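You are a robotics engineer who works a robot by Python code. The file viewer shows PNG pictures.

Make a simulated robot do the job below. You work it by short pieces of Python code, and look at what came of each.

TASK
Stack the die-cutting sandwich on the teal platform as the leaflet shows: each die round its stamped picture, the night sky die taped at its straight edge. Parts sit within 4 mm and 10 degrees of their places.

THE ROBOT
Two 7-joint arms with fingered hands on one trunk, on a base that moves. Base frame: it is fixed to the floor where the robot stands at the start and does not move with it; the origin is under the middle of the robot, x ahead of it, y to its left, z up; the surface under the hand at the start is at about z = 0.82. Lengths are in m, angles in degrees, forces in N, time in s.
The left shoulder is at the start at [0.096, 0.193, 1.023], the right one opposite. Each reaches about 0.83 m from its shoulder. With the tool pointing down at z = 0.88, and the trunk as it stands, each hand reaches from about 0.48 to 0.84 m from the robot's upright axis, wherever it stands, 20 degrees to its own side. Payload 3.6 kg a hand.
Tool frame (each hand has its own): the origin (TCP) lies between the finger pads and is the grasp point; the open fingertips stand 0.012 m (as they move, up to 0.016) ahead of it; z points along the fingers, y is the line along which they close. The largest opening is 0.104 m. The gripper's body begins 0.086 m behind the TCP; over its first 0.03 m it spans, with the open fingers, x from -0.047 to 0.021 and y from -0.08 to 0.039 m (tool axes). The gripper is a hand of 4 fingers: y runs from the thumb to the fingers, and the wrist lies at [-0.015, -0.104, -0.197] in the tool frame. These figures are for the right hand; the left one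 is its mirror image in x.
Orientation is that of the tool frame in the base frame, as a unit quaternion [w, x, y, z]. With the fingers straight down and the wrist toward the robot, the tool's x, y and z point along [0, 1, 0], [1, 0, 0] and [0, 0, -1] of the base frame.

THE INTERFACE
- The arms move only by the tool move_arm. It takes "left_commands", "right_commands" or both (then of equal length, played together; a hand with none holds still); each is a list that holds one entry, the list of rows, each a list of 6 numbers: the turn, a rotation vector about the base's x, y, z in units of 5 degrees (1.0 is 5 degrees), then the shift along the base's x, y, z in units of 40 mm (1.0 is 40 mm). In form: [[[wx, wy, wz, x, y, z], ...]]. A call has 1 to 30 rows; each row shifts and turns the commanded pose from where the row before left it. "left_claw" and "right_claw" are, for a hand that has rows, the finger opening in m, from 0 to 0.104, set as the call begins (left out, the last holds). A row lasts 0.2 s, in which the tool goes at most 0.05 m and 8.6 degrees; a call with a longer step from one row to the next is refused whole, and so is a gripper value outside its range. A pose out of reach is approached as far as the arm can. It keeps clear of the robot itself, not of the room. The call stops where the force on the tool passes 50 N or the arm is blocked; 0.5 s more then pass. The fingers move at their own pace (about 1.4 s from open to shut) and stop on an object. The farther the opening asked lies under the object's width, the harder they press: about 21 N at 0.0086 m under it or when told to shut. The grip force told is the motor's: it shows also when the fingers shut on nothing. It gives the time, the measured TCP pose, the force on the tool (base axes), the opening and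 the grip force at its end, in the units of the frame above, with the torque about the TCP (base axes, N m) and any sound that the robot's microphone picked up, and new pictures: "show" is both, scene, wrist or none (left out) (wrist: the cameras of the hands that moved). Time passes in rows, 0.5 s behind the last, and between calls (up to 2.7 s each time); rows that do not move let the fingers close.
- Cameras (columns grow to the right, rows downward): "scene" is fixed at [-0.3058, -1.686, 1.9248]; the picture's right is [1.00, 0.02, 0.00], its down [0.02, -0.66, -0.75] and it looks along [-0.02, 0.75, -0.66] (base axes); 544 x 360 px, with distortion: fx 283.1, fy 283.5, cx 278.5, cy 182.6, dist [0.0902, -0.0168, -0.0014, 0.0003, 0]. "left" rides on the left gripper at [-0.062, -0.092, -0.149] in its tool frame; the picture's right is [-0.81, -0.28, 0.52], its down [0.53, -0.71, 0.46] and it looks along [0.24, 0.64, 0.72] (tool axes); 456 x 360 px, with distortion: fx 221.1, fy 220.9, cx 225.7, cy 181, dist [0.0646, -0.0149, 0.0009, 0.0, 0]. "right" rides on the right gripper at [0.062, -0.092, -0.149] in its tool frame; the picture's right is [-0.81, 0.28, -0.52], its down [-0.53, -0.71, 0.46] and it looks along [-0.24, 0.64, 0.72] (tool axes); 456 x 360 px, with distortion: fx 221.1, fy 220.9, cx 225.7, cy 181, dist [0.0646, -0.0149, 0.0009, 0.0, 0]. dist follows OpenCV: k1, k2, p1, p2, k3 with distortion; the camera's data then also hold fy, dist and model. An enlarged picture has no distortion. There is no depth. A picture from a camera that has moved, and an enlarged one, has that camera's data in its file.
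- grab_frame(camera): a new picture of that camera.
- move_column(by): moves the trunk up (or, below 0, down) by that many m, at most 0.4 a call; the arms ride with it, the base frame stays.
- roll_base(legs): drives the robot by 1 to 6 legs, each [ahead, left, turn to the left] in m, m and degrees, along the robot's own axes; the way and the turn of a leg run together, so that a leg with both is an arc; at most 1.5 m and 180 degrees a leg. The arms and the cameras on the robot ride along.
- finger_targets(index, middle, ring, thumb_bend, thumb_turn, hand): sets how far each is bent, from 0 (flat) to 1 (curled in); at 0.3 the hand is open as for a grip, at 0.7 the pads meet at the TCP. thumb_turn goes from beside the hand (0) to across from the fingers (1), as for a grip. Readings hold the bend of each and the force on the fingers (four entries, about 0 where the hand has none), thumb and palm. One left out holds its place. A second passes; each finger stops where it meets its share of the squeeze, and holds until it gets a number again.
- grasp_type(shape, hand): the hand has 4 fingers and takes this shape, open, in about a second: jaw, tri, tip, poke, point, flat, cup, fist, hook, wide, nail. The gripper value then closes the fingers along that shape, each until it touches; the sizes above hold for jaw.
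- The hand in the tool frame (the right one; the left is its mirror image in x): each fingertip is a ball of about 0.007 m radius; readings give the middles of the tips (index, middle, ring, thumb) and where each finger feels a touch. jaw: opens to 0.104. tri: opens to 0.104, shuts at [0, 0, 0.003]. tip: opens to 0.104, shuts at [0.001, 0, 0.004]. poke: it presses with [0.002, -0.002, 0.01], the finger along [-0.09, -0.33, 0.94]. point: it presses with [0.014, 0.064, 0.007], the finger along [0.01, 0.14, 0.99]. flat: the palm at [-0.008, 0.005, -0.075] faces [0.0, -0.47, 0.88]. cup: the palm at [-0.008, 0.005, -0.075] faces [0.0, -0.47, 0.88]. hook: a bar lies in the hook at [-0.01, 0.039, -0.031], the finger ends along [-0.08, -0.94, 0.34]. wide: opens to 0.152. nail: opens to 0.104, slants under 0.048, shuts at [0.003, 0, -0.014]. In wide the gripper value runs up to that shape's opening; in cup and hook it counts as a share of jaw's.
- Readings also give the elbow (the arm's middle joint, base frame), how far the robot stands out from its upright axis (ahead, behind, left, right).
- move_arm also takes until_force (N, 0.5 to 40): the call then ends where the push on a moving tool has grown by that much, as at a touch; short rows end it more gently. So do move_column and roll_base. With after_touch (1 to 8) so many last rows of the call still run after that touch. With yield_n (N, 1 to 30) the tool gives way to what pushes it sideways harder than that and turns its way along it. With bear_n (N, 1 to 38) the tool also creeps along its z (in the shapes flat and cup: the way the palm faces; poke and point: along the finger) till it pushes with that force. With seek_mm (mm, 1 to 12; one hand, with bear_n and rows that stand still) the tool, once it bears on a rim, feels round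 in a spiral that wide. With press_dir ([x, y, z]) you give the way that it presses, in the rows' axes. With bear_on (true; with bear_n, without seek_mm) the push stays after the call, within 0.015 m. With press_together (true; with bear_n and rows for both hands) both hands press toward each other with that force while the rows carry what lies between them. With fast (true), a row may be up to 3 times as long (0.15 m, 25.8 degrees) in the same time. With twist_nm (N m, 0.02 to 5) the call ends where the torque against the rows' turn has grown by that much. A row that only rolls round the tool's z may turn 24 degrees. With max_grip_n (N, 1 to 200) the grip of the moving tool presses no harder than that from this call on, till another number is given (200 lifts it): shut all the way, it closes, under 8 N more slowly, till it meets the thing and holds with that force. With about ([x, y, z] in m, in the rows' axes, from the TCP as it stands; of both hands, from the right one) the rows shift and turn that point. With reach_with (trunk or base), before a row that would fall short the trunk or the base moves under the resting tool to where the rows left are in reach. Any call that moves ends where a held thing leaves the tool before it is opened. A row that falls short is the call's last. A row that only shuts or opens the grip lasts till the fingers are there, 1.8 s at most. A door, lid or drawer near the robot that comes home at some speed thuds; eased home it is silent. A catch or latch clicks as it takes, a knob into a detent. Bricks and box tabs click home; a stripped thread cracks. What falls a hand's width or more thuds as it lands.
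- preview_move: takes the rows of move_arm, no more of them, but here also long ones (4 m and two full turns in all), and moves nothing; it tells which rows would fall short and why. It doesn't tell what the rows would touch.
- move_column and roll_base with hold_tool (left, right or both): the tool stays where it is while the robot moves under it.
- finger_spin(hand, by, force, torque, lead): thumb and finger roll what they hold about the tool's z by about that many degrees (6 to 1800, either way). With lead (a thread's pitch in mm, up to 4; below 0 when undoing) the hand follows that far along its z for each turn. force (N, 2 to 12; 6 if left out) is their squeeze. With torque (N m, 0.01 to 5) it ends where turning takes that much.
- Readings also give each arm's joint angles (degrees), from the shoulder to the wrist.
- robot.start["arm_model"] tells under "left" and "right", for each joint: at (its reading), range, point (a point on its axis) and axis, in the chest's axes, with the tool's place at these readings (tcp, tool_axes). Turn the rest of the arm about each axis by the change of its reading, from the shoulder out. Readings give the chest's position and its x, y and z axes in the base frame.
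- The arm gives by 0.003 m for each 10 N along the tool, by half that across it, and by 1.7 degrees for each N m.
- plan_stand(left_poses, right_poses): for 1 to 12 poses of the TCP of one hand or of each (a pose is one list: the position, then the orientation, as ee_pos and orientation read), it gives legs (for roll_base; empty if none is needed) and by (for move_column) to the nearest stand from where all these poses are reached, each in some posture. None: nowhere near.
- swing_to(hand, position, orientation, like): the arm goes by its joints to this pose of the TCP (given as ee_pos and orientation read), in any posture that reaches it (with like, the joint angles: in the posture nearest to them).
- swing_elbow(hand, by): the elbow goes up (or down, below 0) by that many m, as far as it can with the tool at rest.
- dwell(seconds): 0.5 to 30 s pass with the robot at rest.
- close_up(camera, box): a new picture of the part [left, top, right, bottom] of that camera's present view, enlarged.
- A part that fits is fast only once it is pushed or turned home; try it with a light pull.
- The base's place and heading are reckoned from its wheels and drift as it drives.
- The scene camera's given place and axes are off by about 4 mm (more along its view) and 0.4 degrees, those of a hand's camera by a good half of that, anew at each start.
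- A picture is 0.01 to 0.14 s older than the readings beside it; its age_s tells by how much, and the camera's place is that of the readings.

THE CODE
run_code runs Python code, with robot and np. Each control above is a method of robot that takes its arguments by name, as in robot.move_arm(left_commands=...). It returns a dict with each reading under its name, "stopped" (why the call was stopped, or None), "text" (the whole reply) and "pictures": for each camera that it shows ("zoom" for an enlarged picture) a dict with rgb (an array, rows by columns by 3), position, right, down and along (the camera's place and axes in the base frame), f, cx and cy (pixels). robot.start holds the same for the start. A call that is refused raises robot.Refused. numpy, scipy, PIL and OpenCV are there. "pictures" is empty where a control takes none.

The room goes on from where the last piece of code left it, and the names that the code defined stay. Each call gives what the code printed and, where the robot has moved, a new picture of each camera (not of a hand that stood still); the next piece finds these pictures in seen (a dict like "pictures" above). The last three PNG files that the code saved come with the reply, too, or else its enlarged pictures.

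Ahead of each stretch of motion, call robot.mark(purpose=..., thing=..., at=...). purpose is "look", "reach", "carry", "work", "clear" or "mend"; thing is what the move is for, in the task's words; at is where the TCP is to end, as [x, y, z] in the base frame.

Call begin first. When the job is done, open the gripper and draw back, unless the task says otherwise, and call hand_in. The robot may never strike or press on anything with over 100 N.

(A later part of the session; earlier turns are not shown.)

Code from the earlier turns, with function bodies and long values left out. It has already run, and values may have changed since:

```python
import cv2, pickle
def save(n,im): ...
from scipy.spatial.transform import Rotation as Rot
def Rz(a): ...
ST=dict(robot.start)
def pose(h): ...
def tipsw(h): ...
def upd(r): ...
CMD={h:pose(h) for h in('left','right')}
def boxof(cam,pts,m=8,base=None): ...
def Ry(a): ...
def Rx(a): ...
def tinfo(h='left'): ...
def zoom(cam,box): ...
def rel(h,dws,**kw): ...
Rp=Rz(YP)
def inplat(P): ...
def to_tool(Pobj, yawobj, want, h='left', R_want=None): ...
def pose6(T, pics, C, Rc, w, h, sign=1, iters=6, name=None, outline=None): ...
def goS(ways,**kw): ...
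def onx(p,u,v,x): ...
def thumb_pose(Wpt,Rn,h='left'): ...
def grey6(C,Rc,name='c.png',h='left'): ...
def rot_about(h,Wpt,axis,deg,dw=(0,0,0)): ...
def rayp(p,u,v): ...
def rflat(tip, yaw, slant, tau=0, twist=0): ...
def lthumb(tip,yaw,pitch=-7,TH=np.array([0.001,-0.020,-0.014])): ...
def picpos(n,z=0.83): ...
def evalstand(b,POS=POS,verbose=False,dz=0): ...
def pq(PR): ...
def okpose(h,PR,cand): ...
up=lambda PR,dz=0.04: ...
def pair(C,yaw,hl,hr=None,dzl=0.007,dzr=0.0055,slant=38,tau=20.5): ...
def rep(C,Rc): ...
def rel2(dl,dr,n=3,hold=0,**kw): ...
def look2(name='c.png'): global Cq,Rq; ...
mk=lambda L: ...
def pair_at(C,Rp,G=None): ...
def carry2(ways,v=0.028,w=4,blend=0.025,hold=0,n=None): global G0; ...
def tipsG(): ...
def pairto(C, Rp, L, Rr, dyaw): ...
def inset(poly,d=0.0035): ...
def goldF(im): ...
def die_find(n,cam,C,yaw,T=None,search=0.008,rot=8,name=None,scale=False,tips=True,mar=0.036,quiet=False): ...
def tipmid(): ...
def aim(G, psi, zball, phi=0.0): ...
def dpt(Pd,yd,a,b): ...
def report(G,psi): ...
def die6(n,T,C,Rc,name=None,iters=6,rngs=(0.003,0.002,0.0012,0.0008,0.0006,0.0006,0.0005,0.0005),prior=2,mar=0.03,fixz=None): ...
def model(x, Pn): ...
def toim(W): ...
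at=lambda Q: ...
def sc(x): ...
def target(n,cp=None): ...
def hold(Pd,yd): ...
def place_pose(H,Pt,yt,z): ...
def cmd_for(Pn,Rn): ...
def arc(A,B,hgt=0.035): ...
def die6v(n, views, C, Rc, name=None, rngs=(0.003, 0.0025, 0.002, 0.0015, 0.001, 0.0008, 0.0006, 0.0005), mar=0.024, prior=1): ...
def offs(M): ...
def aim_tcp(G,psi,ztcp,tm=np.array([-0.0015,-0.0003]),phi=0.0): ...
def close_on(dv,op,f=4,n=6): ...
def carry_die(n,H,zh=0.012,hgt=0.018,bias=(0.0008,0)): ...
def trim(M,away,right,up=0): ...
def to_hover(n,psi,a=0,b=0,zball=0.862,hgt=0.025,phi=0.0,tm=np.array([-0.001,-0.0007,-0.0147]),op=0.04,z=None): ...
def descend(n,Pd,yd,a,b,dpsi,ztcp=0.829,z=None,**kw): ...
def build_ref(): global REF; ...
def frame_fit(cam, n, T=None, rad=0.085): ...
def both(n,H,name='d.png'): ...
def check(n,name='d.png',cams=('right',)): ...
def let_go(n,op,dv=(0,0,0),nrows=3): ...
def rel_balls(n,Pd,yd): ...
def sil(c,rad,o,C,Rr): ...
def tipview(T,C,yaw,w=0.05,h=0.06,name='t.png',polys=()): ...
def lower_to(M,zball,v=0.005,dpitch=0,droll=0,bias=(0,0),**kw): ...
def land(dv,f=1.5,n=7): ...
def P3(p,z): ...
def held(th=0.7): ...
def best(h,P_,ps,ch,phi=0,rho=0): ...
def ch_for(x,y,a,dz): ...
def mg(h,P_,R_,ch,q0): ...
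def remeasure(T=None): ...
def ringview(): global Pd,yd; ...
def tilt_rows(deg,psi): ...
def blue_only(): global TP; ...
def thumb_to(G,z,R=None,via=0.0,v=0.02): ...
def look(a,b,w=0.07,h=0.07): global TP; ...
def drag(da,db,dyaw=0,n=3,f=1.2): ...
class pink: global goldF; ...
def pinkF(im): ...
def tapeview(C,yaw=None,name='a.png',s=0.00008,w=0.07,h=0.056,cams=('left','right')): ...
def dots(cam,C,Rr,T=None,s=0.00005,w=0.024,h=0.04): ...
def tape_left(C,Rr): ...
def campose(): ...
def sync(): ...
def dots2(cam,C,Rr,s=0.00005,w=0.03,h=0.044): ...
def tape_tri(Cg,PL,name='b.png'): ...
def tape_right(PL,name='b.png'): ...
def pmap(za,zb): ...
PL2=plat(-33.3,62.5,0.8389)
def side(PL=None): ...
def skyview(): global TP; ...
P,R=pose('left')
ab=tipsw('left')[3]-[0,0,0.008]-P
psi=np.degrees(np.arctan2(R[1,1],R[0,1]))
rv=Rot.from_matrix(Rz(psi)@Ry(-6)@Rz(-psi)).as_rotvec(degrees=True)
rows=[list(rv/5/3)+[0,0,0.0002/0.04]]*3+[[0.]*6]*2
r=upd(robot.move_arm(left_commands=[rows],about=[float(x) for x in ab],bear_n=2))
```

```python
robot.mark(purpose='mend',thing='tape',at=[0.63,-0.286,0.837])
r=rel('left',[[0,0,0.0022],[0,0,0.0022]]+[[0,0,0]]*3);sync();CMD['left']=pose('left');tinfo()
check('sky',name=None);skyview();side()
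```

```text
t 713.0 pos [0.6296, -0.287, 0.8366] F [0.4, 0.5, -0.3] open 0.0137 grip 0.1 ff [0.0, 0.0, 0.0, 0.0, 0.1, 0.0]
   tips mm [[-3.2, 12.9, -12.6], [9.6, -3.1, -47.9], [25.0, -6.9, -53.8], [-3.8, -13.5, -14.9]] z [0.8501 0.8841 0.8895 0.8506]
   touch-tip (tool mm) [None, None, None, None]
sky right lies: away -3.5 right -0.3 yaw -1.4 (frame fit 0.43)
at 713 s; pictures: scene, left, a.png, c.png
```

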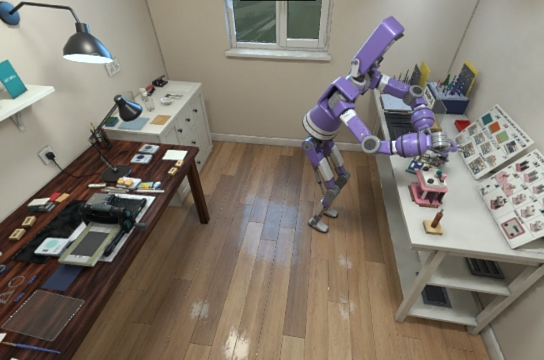

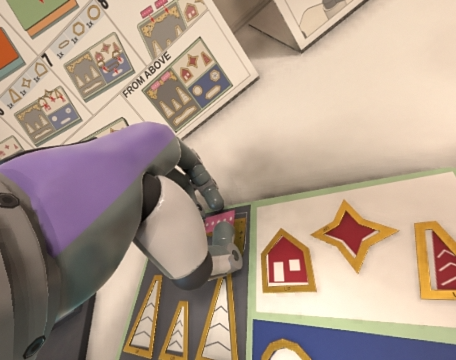

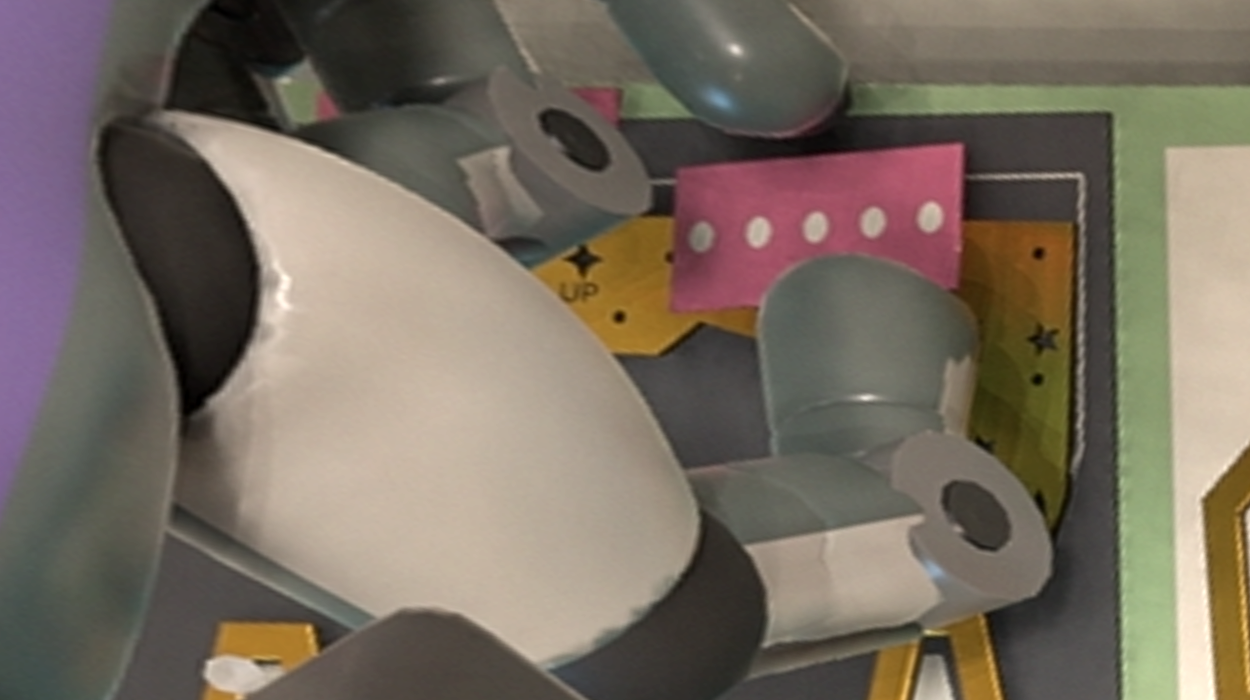

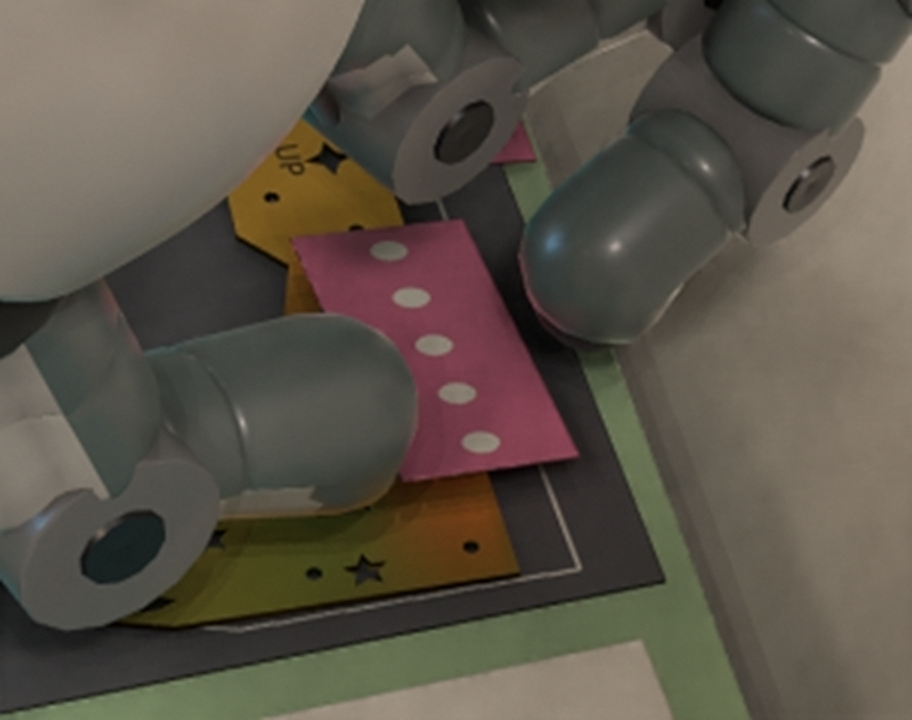

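```python
P,R=pose('left');ab=tipsw('left')[3]-[0,0,0.008]-P
psi=np.degrees(np.arctan2(R[1,1],R[0,1]))
rv=Rot.from_matrix(Rz(psi)@Ry(6)@Rz(-psi)).as_rotvec(degrees=True)
d=Rz(psi)@np.array([-0.0058,0,0])+Rp@np.array([-0.0020,-0.0008,0])+[0,0,0.0015]
rows=[list(rv/5/6)+list(d/6/0.04)]*6+[[0.]*6]*2
r=upd(robot.move_arm(left_commands=[rows],about=[float(x) for x in ab],left_claw=0.002,max_grip_n=3));print(r['stopped']);sync();CMD['left']=pose('left');tinfo()
check('sky',name=None);skyview();side()
try: X=tape_tri(PL2+Rp@[-0.002,0,0.002],PL2)
except Exception as e: print(e)
```

```text
None
t 714.9 pos [0.6206, -0.2856, 0.8353] F [-0.1, 0.6, 0.1] open 0.0 grip 2.9 ff [0.1, 0.1, 0.0, 0.0, 0.0, 0.0]
   tips mm [[-4.4, 2.2, -14.2], [7.8, -2.8, -52.0], [24.7, -6.1, -60.2], [-2.3, -7.2, -15.2]] z [0.8495 0.8873 0.8954 0.8507]
   touch-tip (tool mm) [None, None, None, None]
sky right lies: away -4.0 right -0.2 yaw -2.0 (frame fit 0.47)
left frame [-2.1 -0.5  0. ] 0.61 [[-3.97, 5.68, 0.36], [-4.37, 11.47, 0.29]]
right frame [-0.1  0.   0. ] 0.47 [[-0.07, -12.02, 0.17], [-2.12, 12.27, 0.31]]
dot 1 right 5.8 away -10.2 up 20.3 [1.4 1.4]
dot 1 right -12.3 away -4.1 up 1.8 [0.2 0.2]
at 715 s; pictures: scene, left, a.png, c.png, b.png
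```

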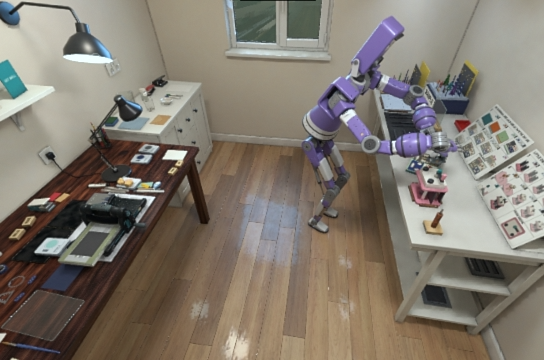

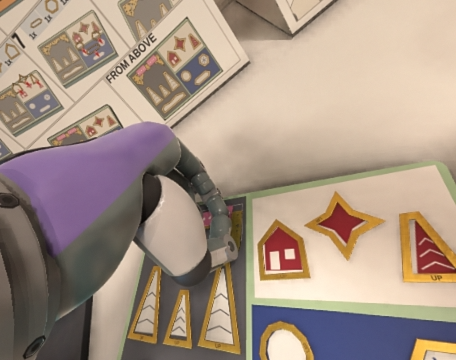

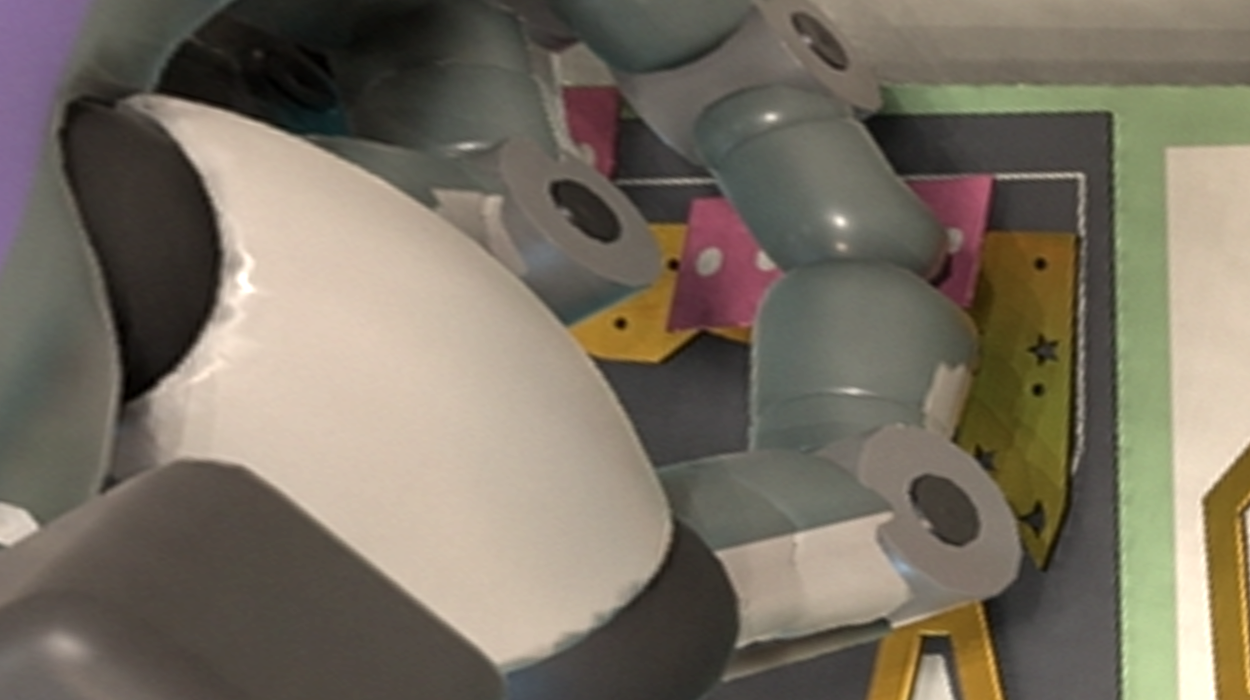

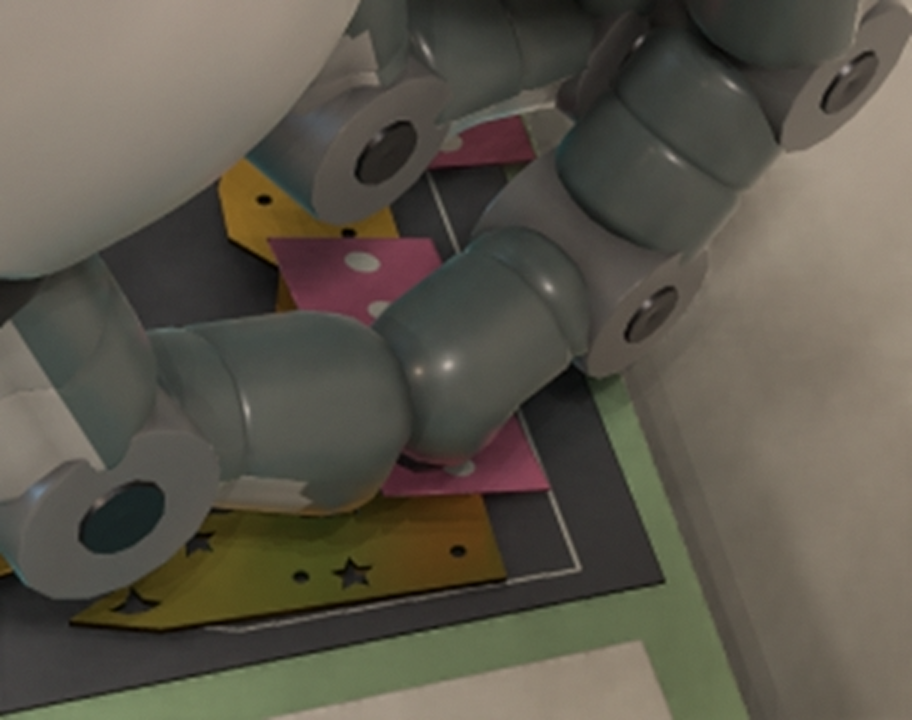

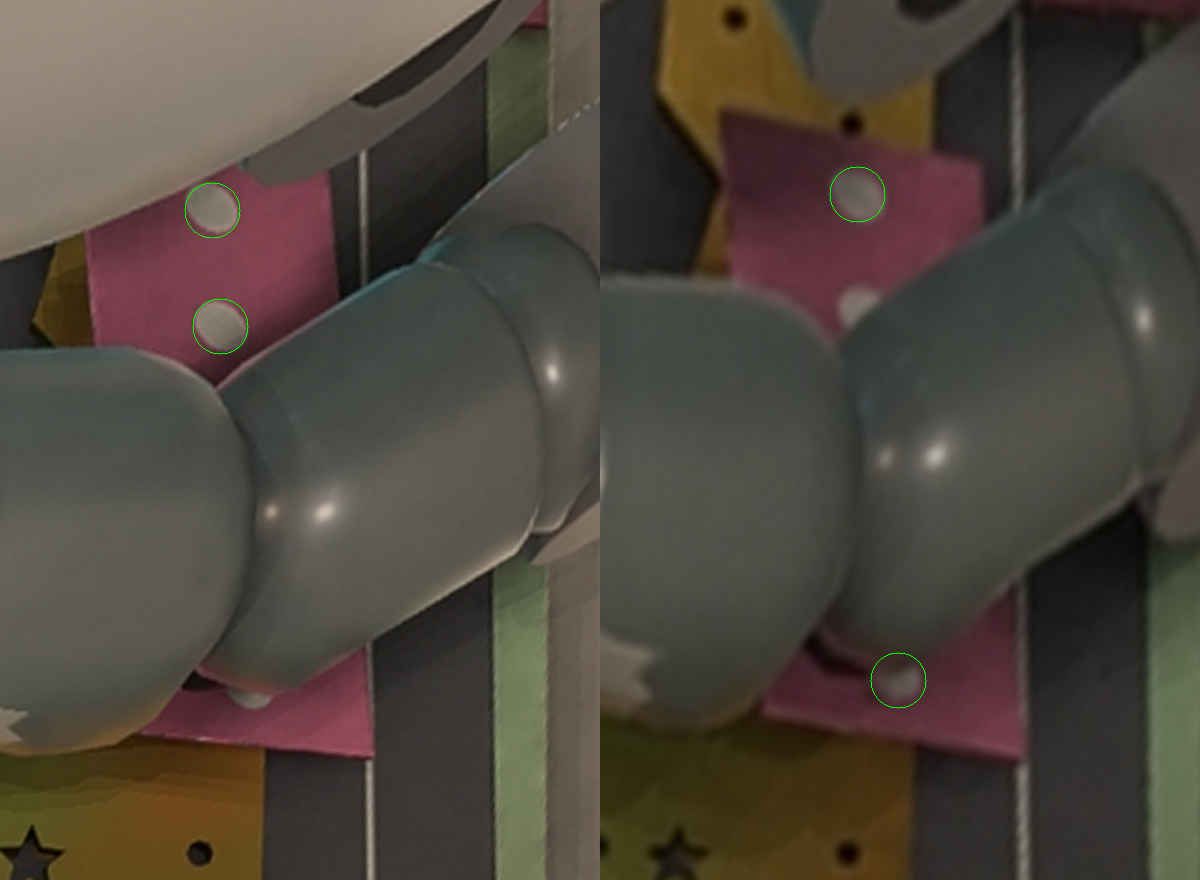

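```python
P,R=pose('left');ab=PL2+Rp@[-0.003,0.0005,0.001]-P
rows=[[0,0,-6/5/3,0,0,0]]*3+[[0.]*6]
r=upd(robot.move_arm(left_commands=[rows],about=[float(x) for x in ab]));print(r['stopped']);sync();CMD['left']=pose('left');tinfo()
check('sky',name=None);skyview()
try: X=tape_tri(PL2+Rp@[-0.002,0,0.002],PL2)
except Exception as e: print(e)
```

```text
None
t 716.0 pos [0.6206, -0.2822, 0.8366] F [0.0, -0.1, 0.0] open 0.0 grip 3.2 ff [0.0, 0.0, 0.0, 0.0, 0.0, 0.1]
   tips mm [[-4.4, 2.2, -14.2], [7.8, -2.8, -52.0], [24.4, -5.7, -60.7], [-2.3, -7.2, -15.2]] z [0.8508 0.8886 0.8973 0.852 ]
   touch-tip (tool mm) [None, None, None, None]
sky right lies: away -4.1 right -0.2 yaw -2.0 (frame fit 0.47)
left frame [-2.8 -0.1  0. ] 0.61 [[-4.37, 8.37, 0.31], [-4.42, 14.02, 0.3]]
right frame [-0.1  0.   0. ] 0.47 [[-1.32, -9.53, 0.19], [-1.42, 14.42, 0.29]]
dot 1 right -1.8 away -7.9 up 13.9 [1.6 1.6]
dot 1 right -14.3 away -3.5 up 2.0 [0.2 0.2]
at 716 s; pictures: scene, left, a.png, b.png
```

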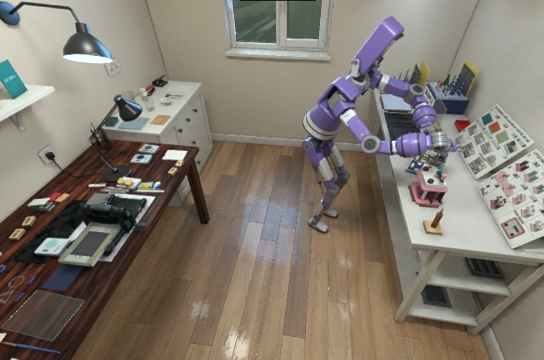

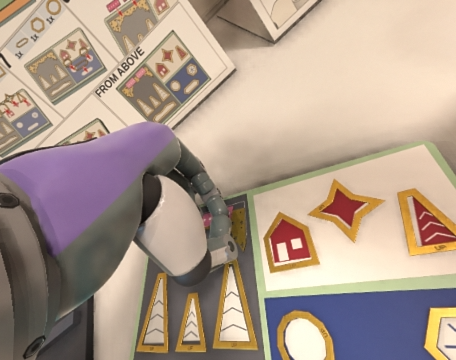

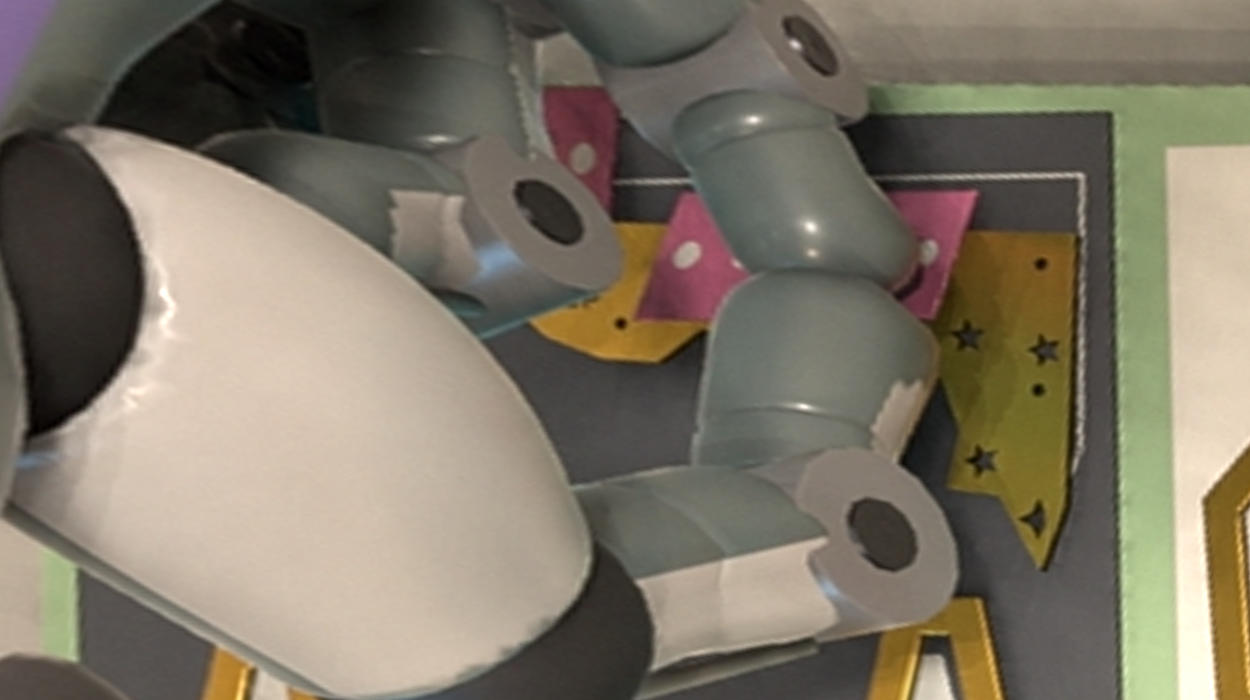

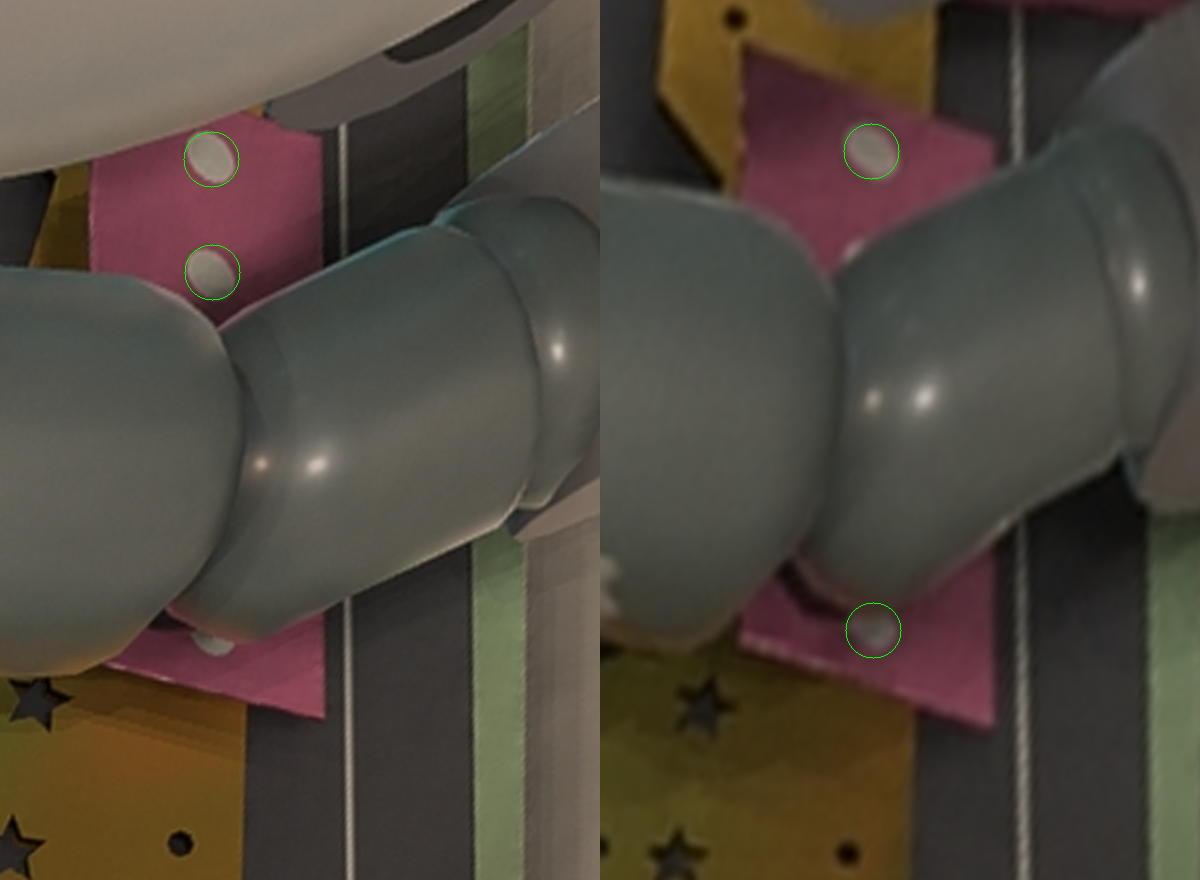

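```python
robot.mark(purpose='work',thing='tape',at=[0.6195,-0.2838,0.832])
d=Rp@np.array([-0.0002,-0.0016,-0.0012])
r=rel('left',[d,[0,0,-0.0012],[0,0,-0.0008]]);sync();tinfo()
r=rel('left',[[0,0,0]]*5,bear_n=6);sync();CMD['left']=pose('left');tinfo()
check('sky',name=None);skyview();side()
```

```text
t 717.1 pos [0.6194, -0.2851, 0.8325] F [0.7, 0.5, 2.7] open 0.0 grip 3.5 ff [0.1, 0.0, 0.1, 0.0, 0.0, 0.0]
   tips mm [[-4.4, 2.2, -14.2], [7.8, -2.8, -52.0], [24.4, -5.7, -60.7], [-2.3, -7.2, -15.2]] z [0.8467 0.8845 0.8931 0.8479]
   touch-tip (tool mm) [None, None, None, None]
t 718.3 pos [0.6197, -0.2846, 0.833] F [-0.6, 1.1, 5.4] open 0.0 grip 3.2 ff [0.0, 0.0, 0.1, 0.0, 0.1, 0.0]
   tips mm [[-4.4, 2.2, -14.2], [7.8, -2.8, -52.0], [24.4, -5.7, -60.7], [-2.3, -7.2, -15.2]] z [0.8472 0.885  0.8936 0.8484]
   touch-tip (tool mm) [None, None, None, None]
sky right lies: away -4.7 right 0.1 yaw -2.1 (frame fit 0.42)
at 718 s; pictures: scene, left, a.png, c.png
```

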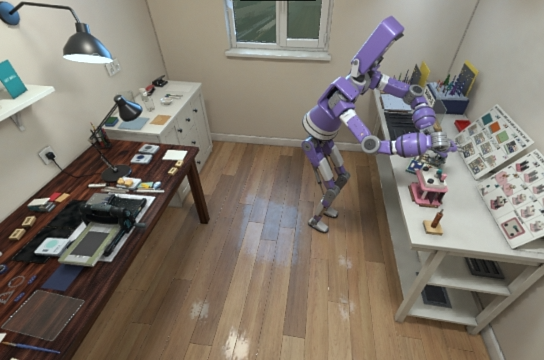

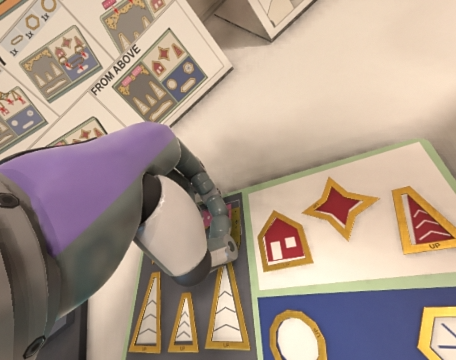

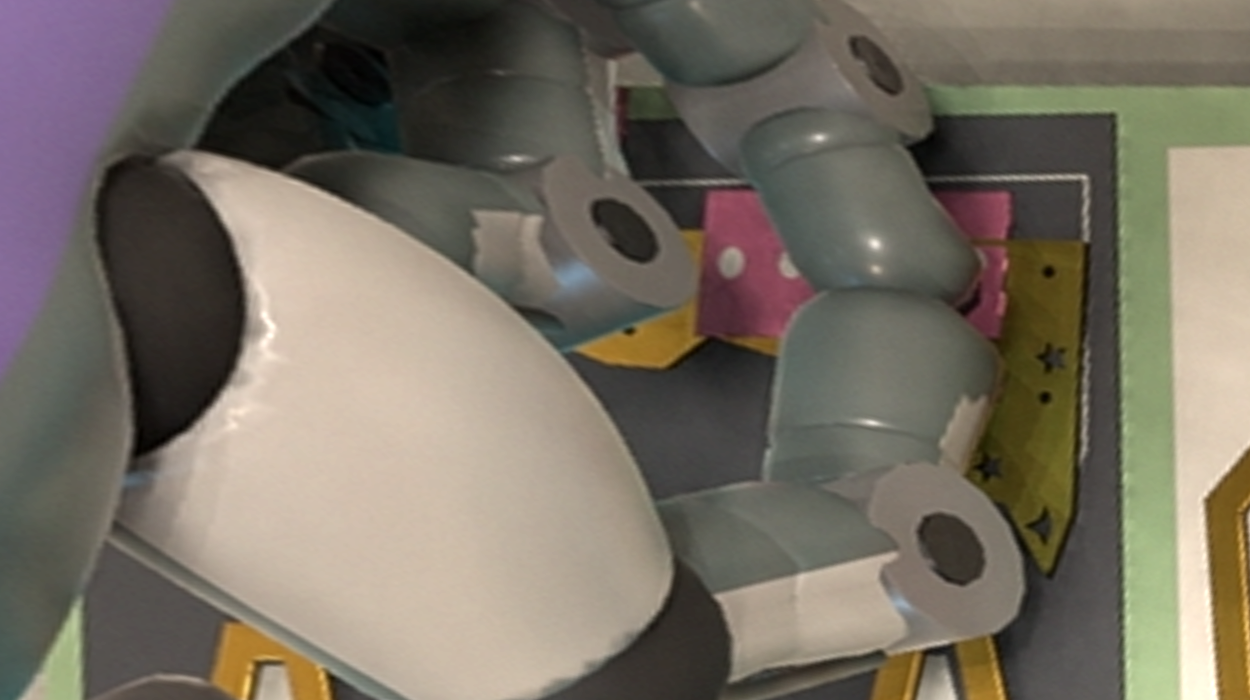

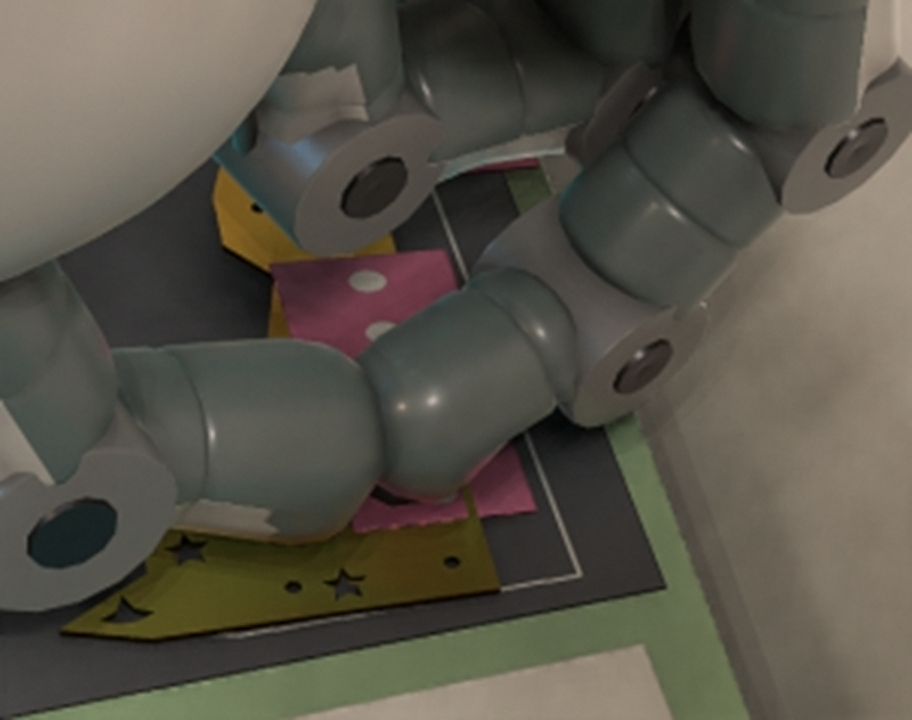

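```python
P,R=pose('left');u=np.r_[R[:2,1],0];u/=np.linalg.norm(u);ab=tipsw('left')[0]-[0,0,0.008]-u*0.002-P
psi=np.degrees(np.arctan2(R[1,1],R[0,1]));print('phi',np.degrees(np.arcsin(-R[2,1])))
rv=Rot.from_matrix(Rz(psi)@Ry(6)@Rz(-psi)).as_rotvec(degrees=True)
rows=[list(rv/5/3)+[0,0,0]]*3+[[0.]*6]
r=upd(robot.move_arm(left_commands=[rows],about=[float(x) for x in ab],bear_n=5));print(r['stopped']);sync();tinfo()
check('sky',name=None);side()
r=rel('left',[[0,0,0],-u*0.001,-u*0.001,[0,0,0],[0,0,0]],bear_n=5,left_claw=0.004);sync();CMD['left']=pose('left');tinfo()
check('sky',name=None);skyview()
bx=boxof('right',[PL2+Rp@[a,b,c] for a in(-.025,.025) for b in (-.025,.025) for c in (-0.002,0.01)],2);z=zoom('right',bx);save('d.png',cv2.resize(z['rgb'],None,fx=2,fy=2,interpolation=cv2.INTER_CUBIC))
```

```text
phi 1.5982059522415604
None
t 719.6 pos [0.6188, -0.2844, 0.8335] F [0.1, -0.6, 6.1] open 0.0 grip 3.2 ff [10.9, 0.1, 0.0, 0.1, 0.0, 0.0]
   tips mm [[-4.6, 3.0, -15.3], [7.8, -2.8, -52.0], [24.4, -5.7, -60.7], [-2.3, -7.2, -15.2]] z [0.8483 0.8853 0.8942 0.8495]
   touch-tip (tool mm) [[-0.5, -0.6, 5.4], None, None, None]
sky right lies: away -4.6 right 0.1 yaw -2.4 (frame fit 0.42)
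t 721.5 pos [0.6168, -0.2845, 0.8353] F [1.6, -1.1, 6.7] open 0.0052 grip 0.1 ff [6.7, 0.0, 0.0, 0.0, 0.1, 0.0]
   tips mm [[-2.6, 10.1, -13.3], [8.3, -3.8, -47.5], [25.5, -7.0, -55.8], [-2.2, -10.1, -15.6]] z [0.8472 0.8828 0.8912 0.8521]
   touch-tip (tool mm) [[-3.0, 0.4, 6.1], None, None, None]
sky right lies: away -4.8 right -0.2 yaw -2.6 (frame fit 0.43)
at 722 s; pictures: scene, left, c.png, a.png, d.png
```

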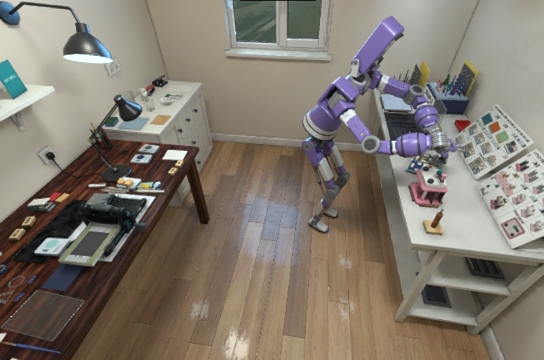

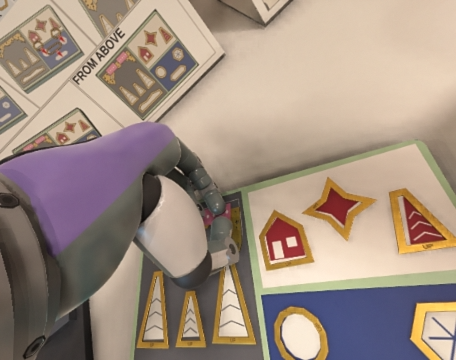

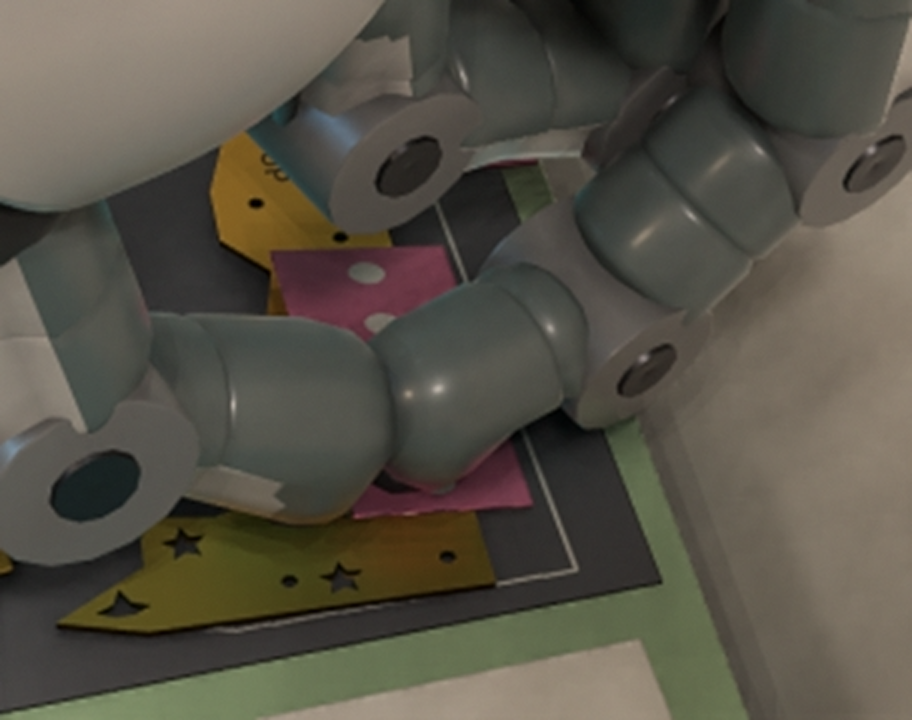

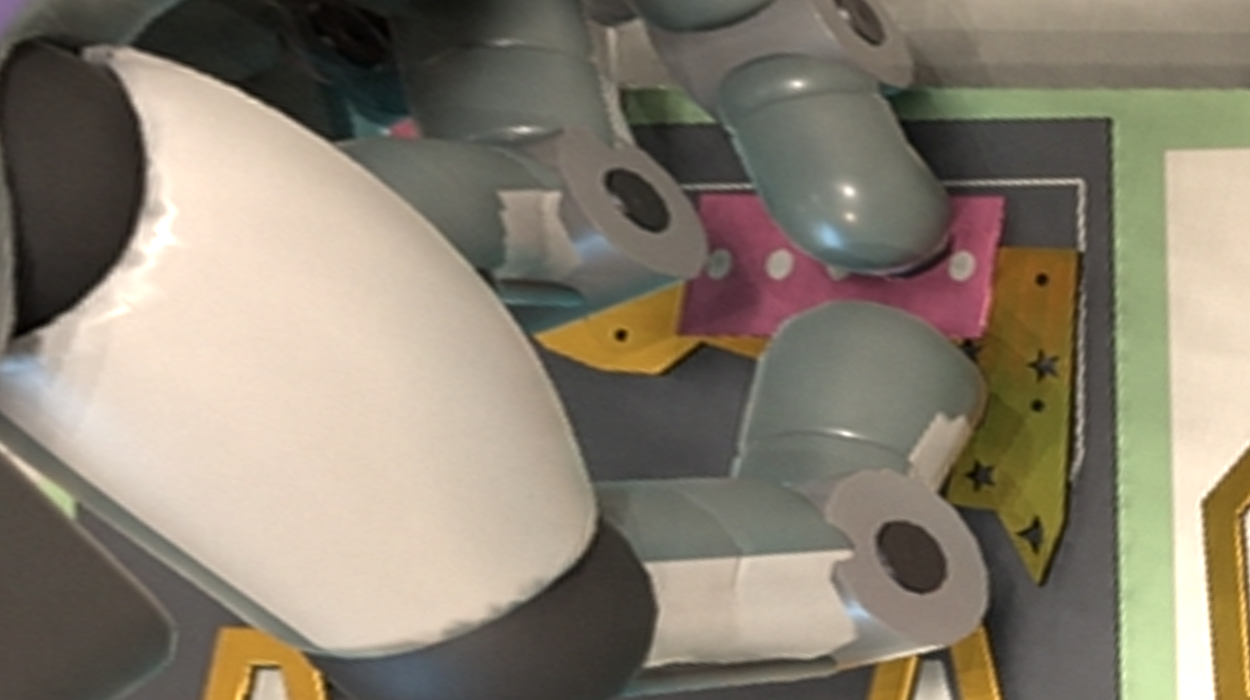

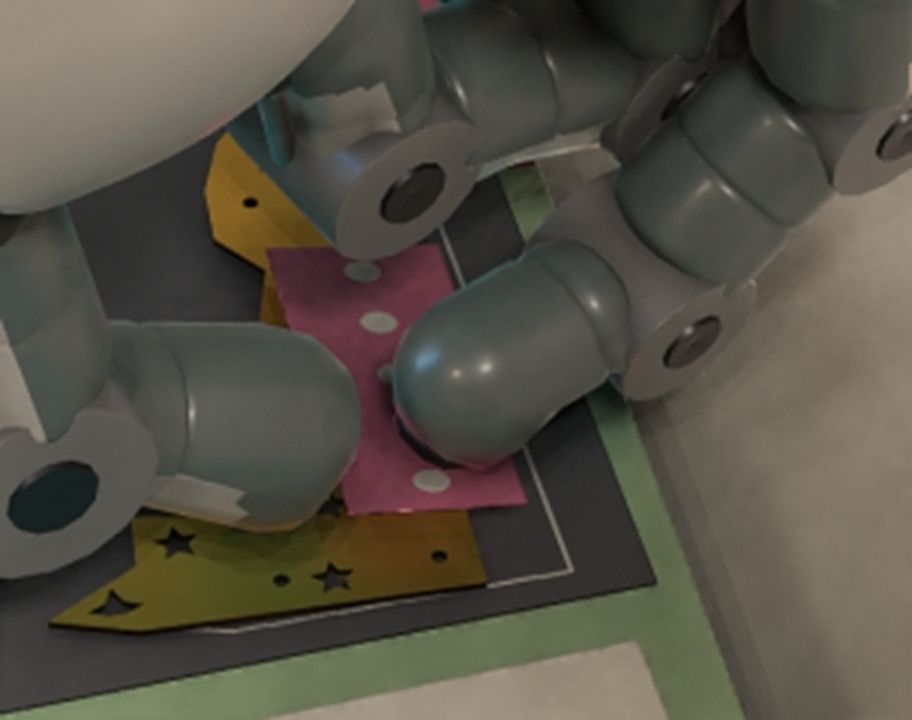

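```python
r=rel('left',[-u*0.002,-u*0.0015,-u*0.001,[0,0,0],[0,0,0]],bear_n=4,left_claw=0.009);sync();CMD['left']=pose('left');tinfo()
check('sky',name=None);skyview();side()
```

```text
t 722.9 pos [0.6126, -0.2824, 0.8357] F [1.3, -0.3, 4.1] open 0.0108 grip 0.0 ff [4.5, 0.0, 0.1, 0.0, 0.1, 0.1]
   tips mm [[-2.9, 12.9, -13.0], [8.3, -3.8, -47.5], [25.5, -7.0, -55.8], [-1.5, -12.8, -15.4]] z [0.8469 0.8832 0.8917 0.8527]
   touch-tip (tool mm) [[-2.3, -1.4, 6.4], None, None, None]
sky right lies: away -4.9 right -0.2 yaw -2.9 (frame fit 0.41)
at 723 s; pictures: scene, left, a.png, c.png
```

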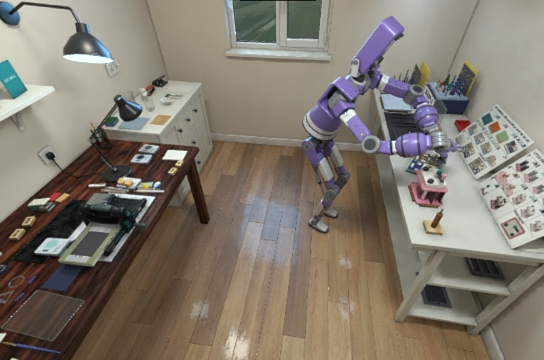

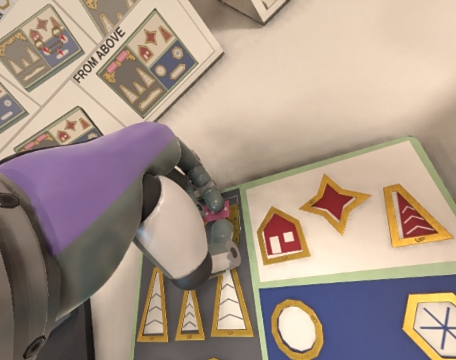

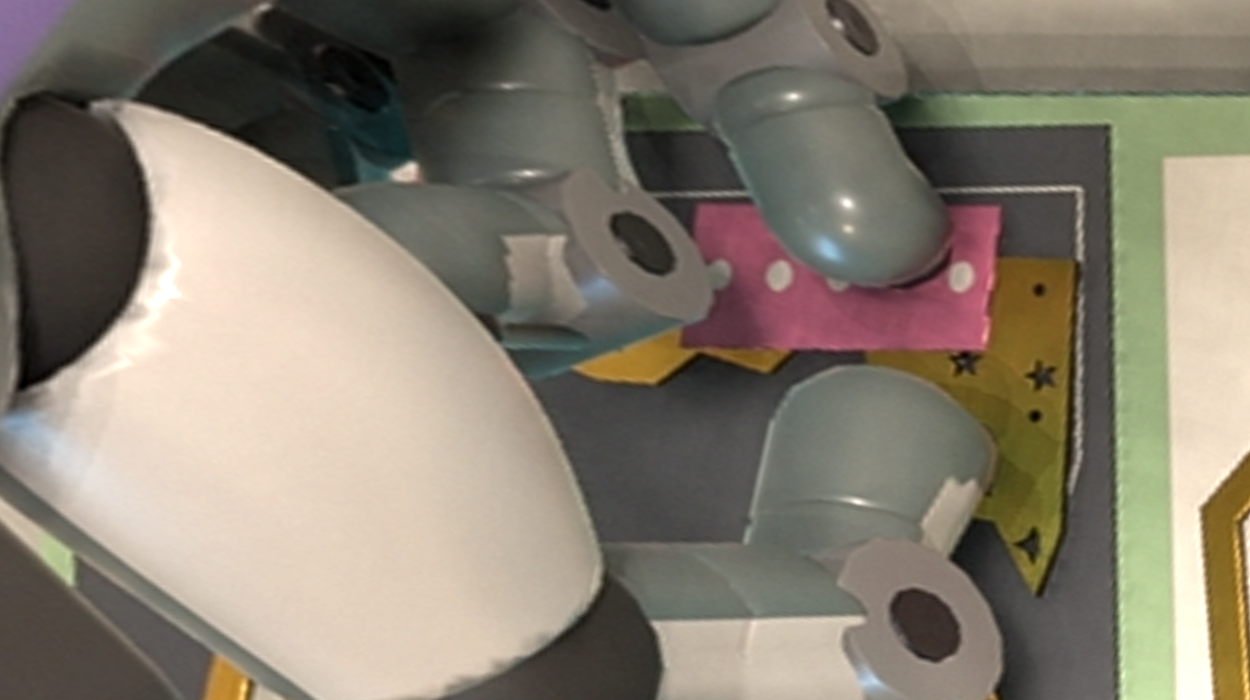

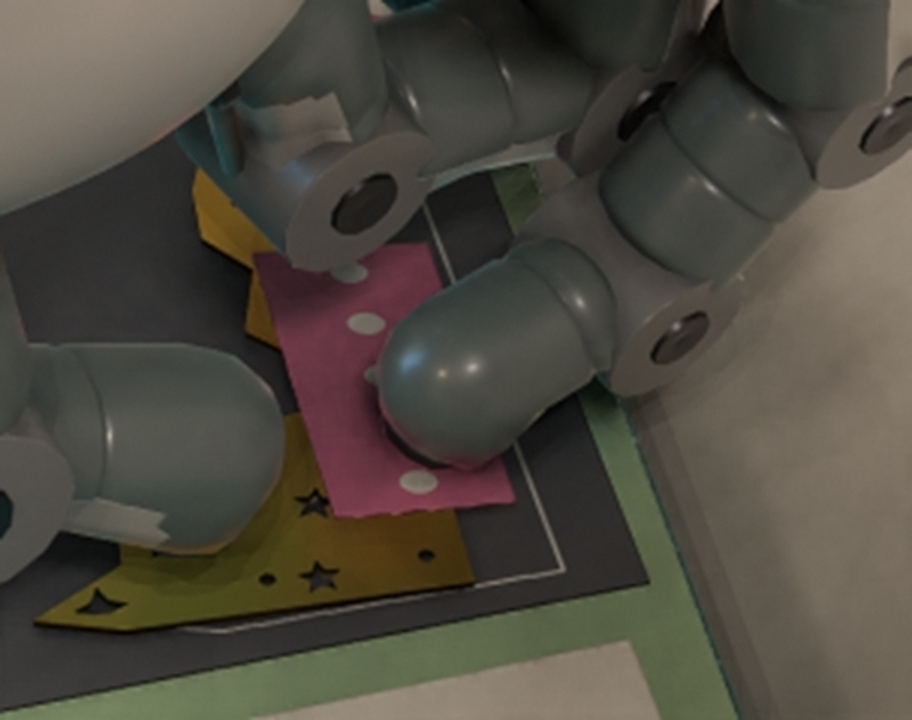

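```python
robot.mark(purpose='mend',thing='night sky die',at=[0.6145,-0.2835,0.8357])
d=Rp@np.array([0.0025,-0.0003,0])
r=rel('left',[d/3]*3+[[0,0,0]],bear_n=4);sync();CMD['left']=pose('left');tinfo()
T=remeasure();check('sky',name=None);skyview();side()
```

```text
t 724.1 pos [0.6129, -0.2851, 0.8344] F [0.6, 0.3, 3.9] open 0.009 grip 0.0 ff [3.7, 0.1, 0.1, 0.0, 0.0, 0.0]
   tips mm [[-3.9, 11.3, -13.0], [8.3, -3.8, -47.5], [25.5, -7.0, -55.8], [-2.2, -12.7, -15.4]] z [0.8458 0.8819 0.8904 0.8514]
   touch-tip (tool mm) [[-1.6, 0.4, 6.3], None, None, None]
grey [-59.    1.6] 0.83 0.56
white [52.1 36.6] 1.43 1.0
blue [ 51.2 -36.3] 0.28 1.0
sky right lies: away -5.0 right -0.2 yaw -2.7 (frame fit 0.47)
at 724 s; pictures: scene, a.png, c.png
```

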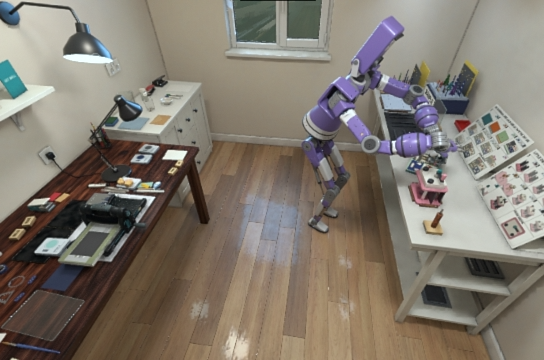

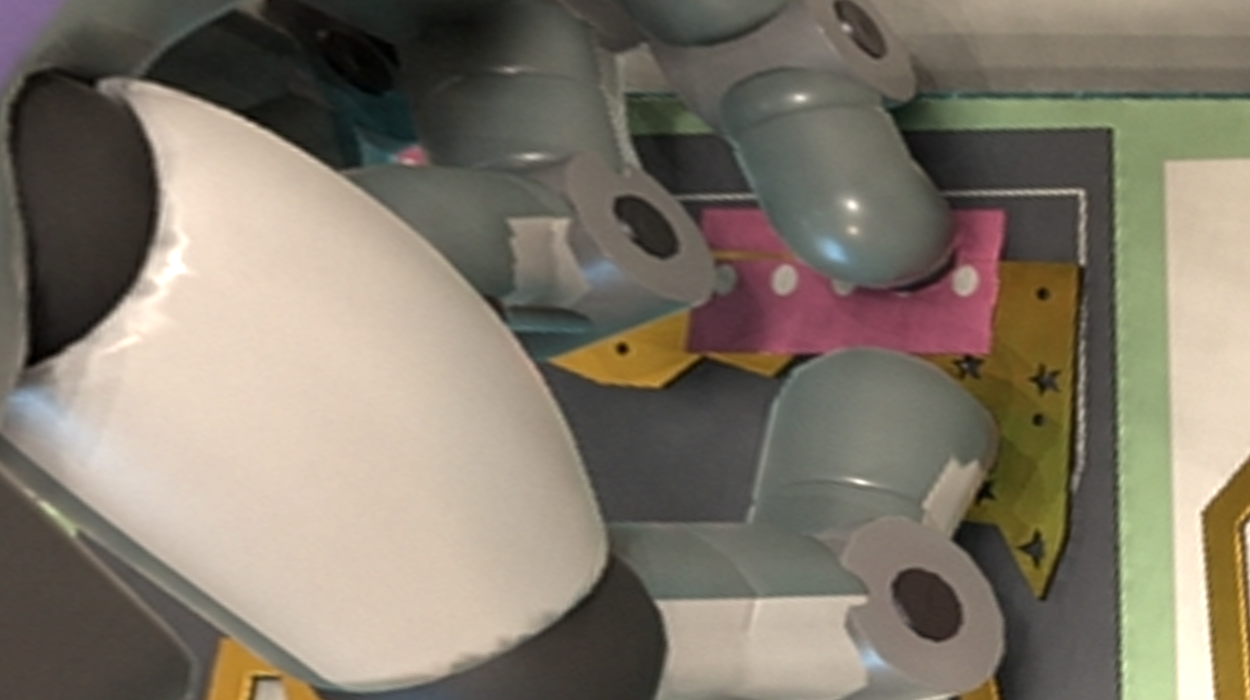

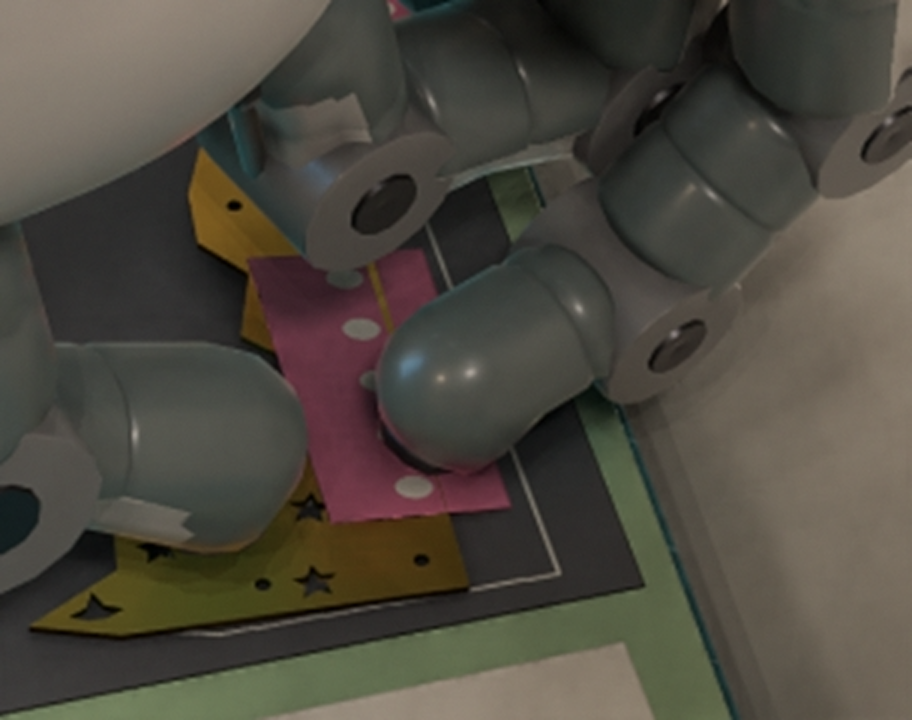

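```python
d=Rp@np.array([0.0028,0,0])
r=rel('left',[d/3]*3+[[0,0,0]],bear_n=3);sync();CMD['left']=pose('left');tinfo()
T=remeasure();check('sky',name=None);skyview();side()
```

```text
t 725.2 pos [0.617, -0.2863, 0.8332] F [0.3, 0.2, 2.3] open 0.0094 grip 0.1 ff [2.6, 0.0, 0.0, 0.0, 0.1, 0.0]
   tips mm [[-3.0, 11.2, -13.0], [8.3, -3.8, -47.5], [25.5, -7.0, -55.8], [-2.2, -12.7, -15.4]] z [0.8446 0.8807 0.8892 0.8502]
   touch-tip (tool mm) [[-3.5, 4.2, 6.1], None, None, None]
grey [-59.1   2. ] 0.9 0.56
white [51.9 36.8] 1.44 1.0
blue [ 51.1 -36.1] 0.26 1.0
sky right lies: away -5.2 right -0.2 yaw -2.4 (frame fit 0.46)
at 725 s; pictures: scene, a.png, c.png
```

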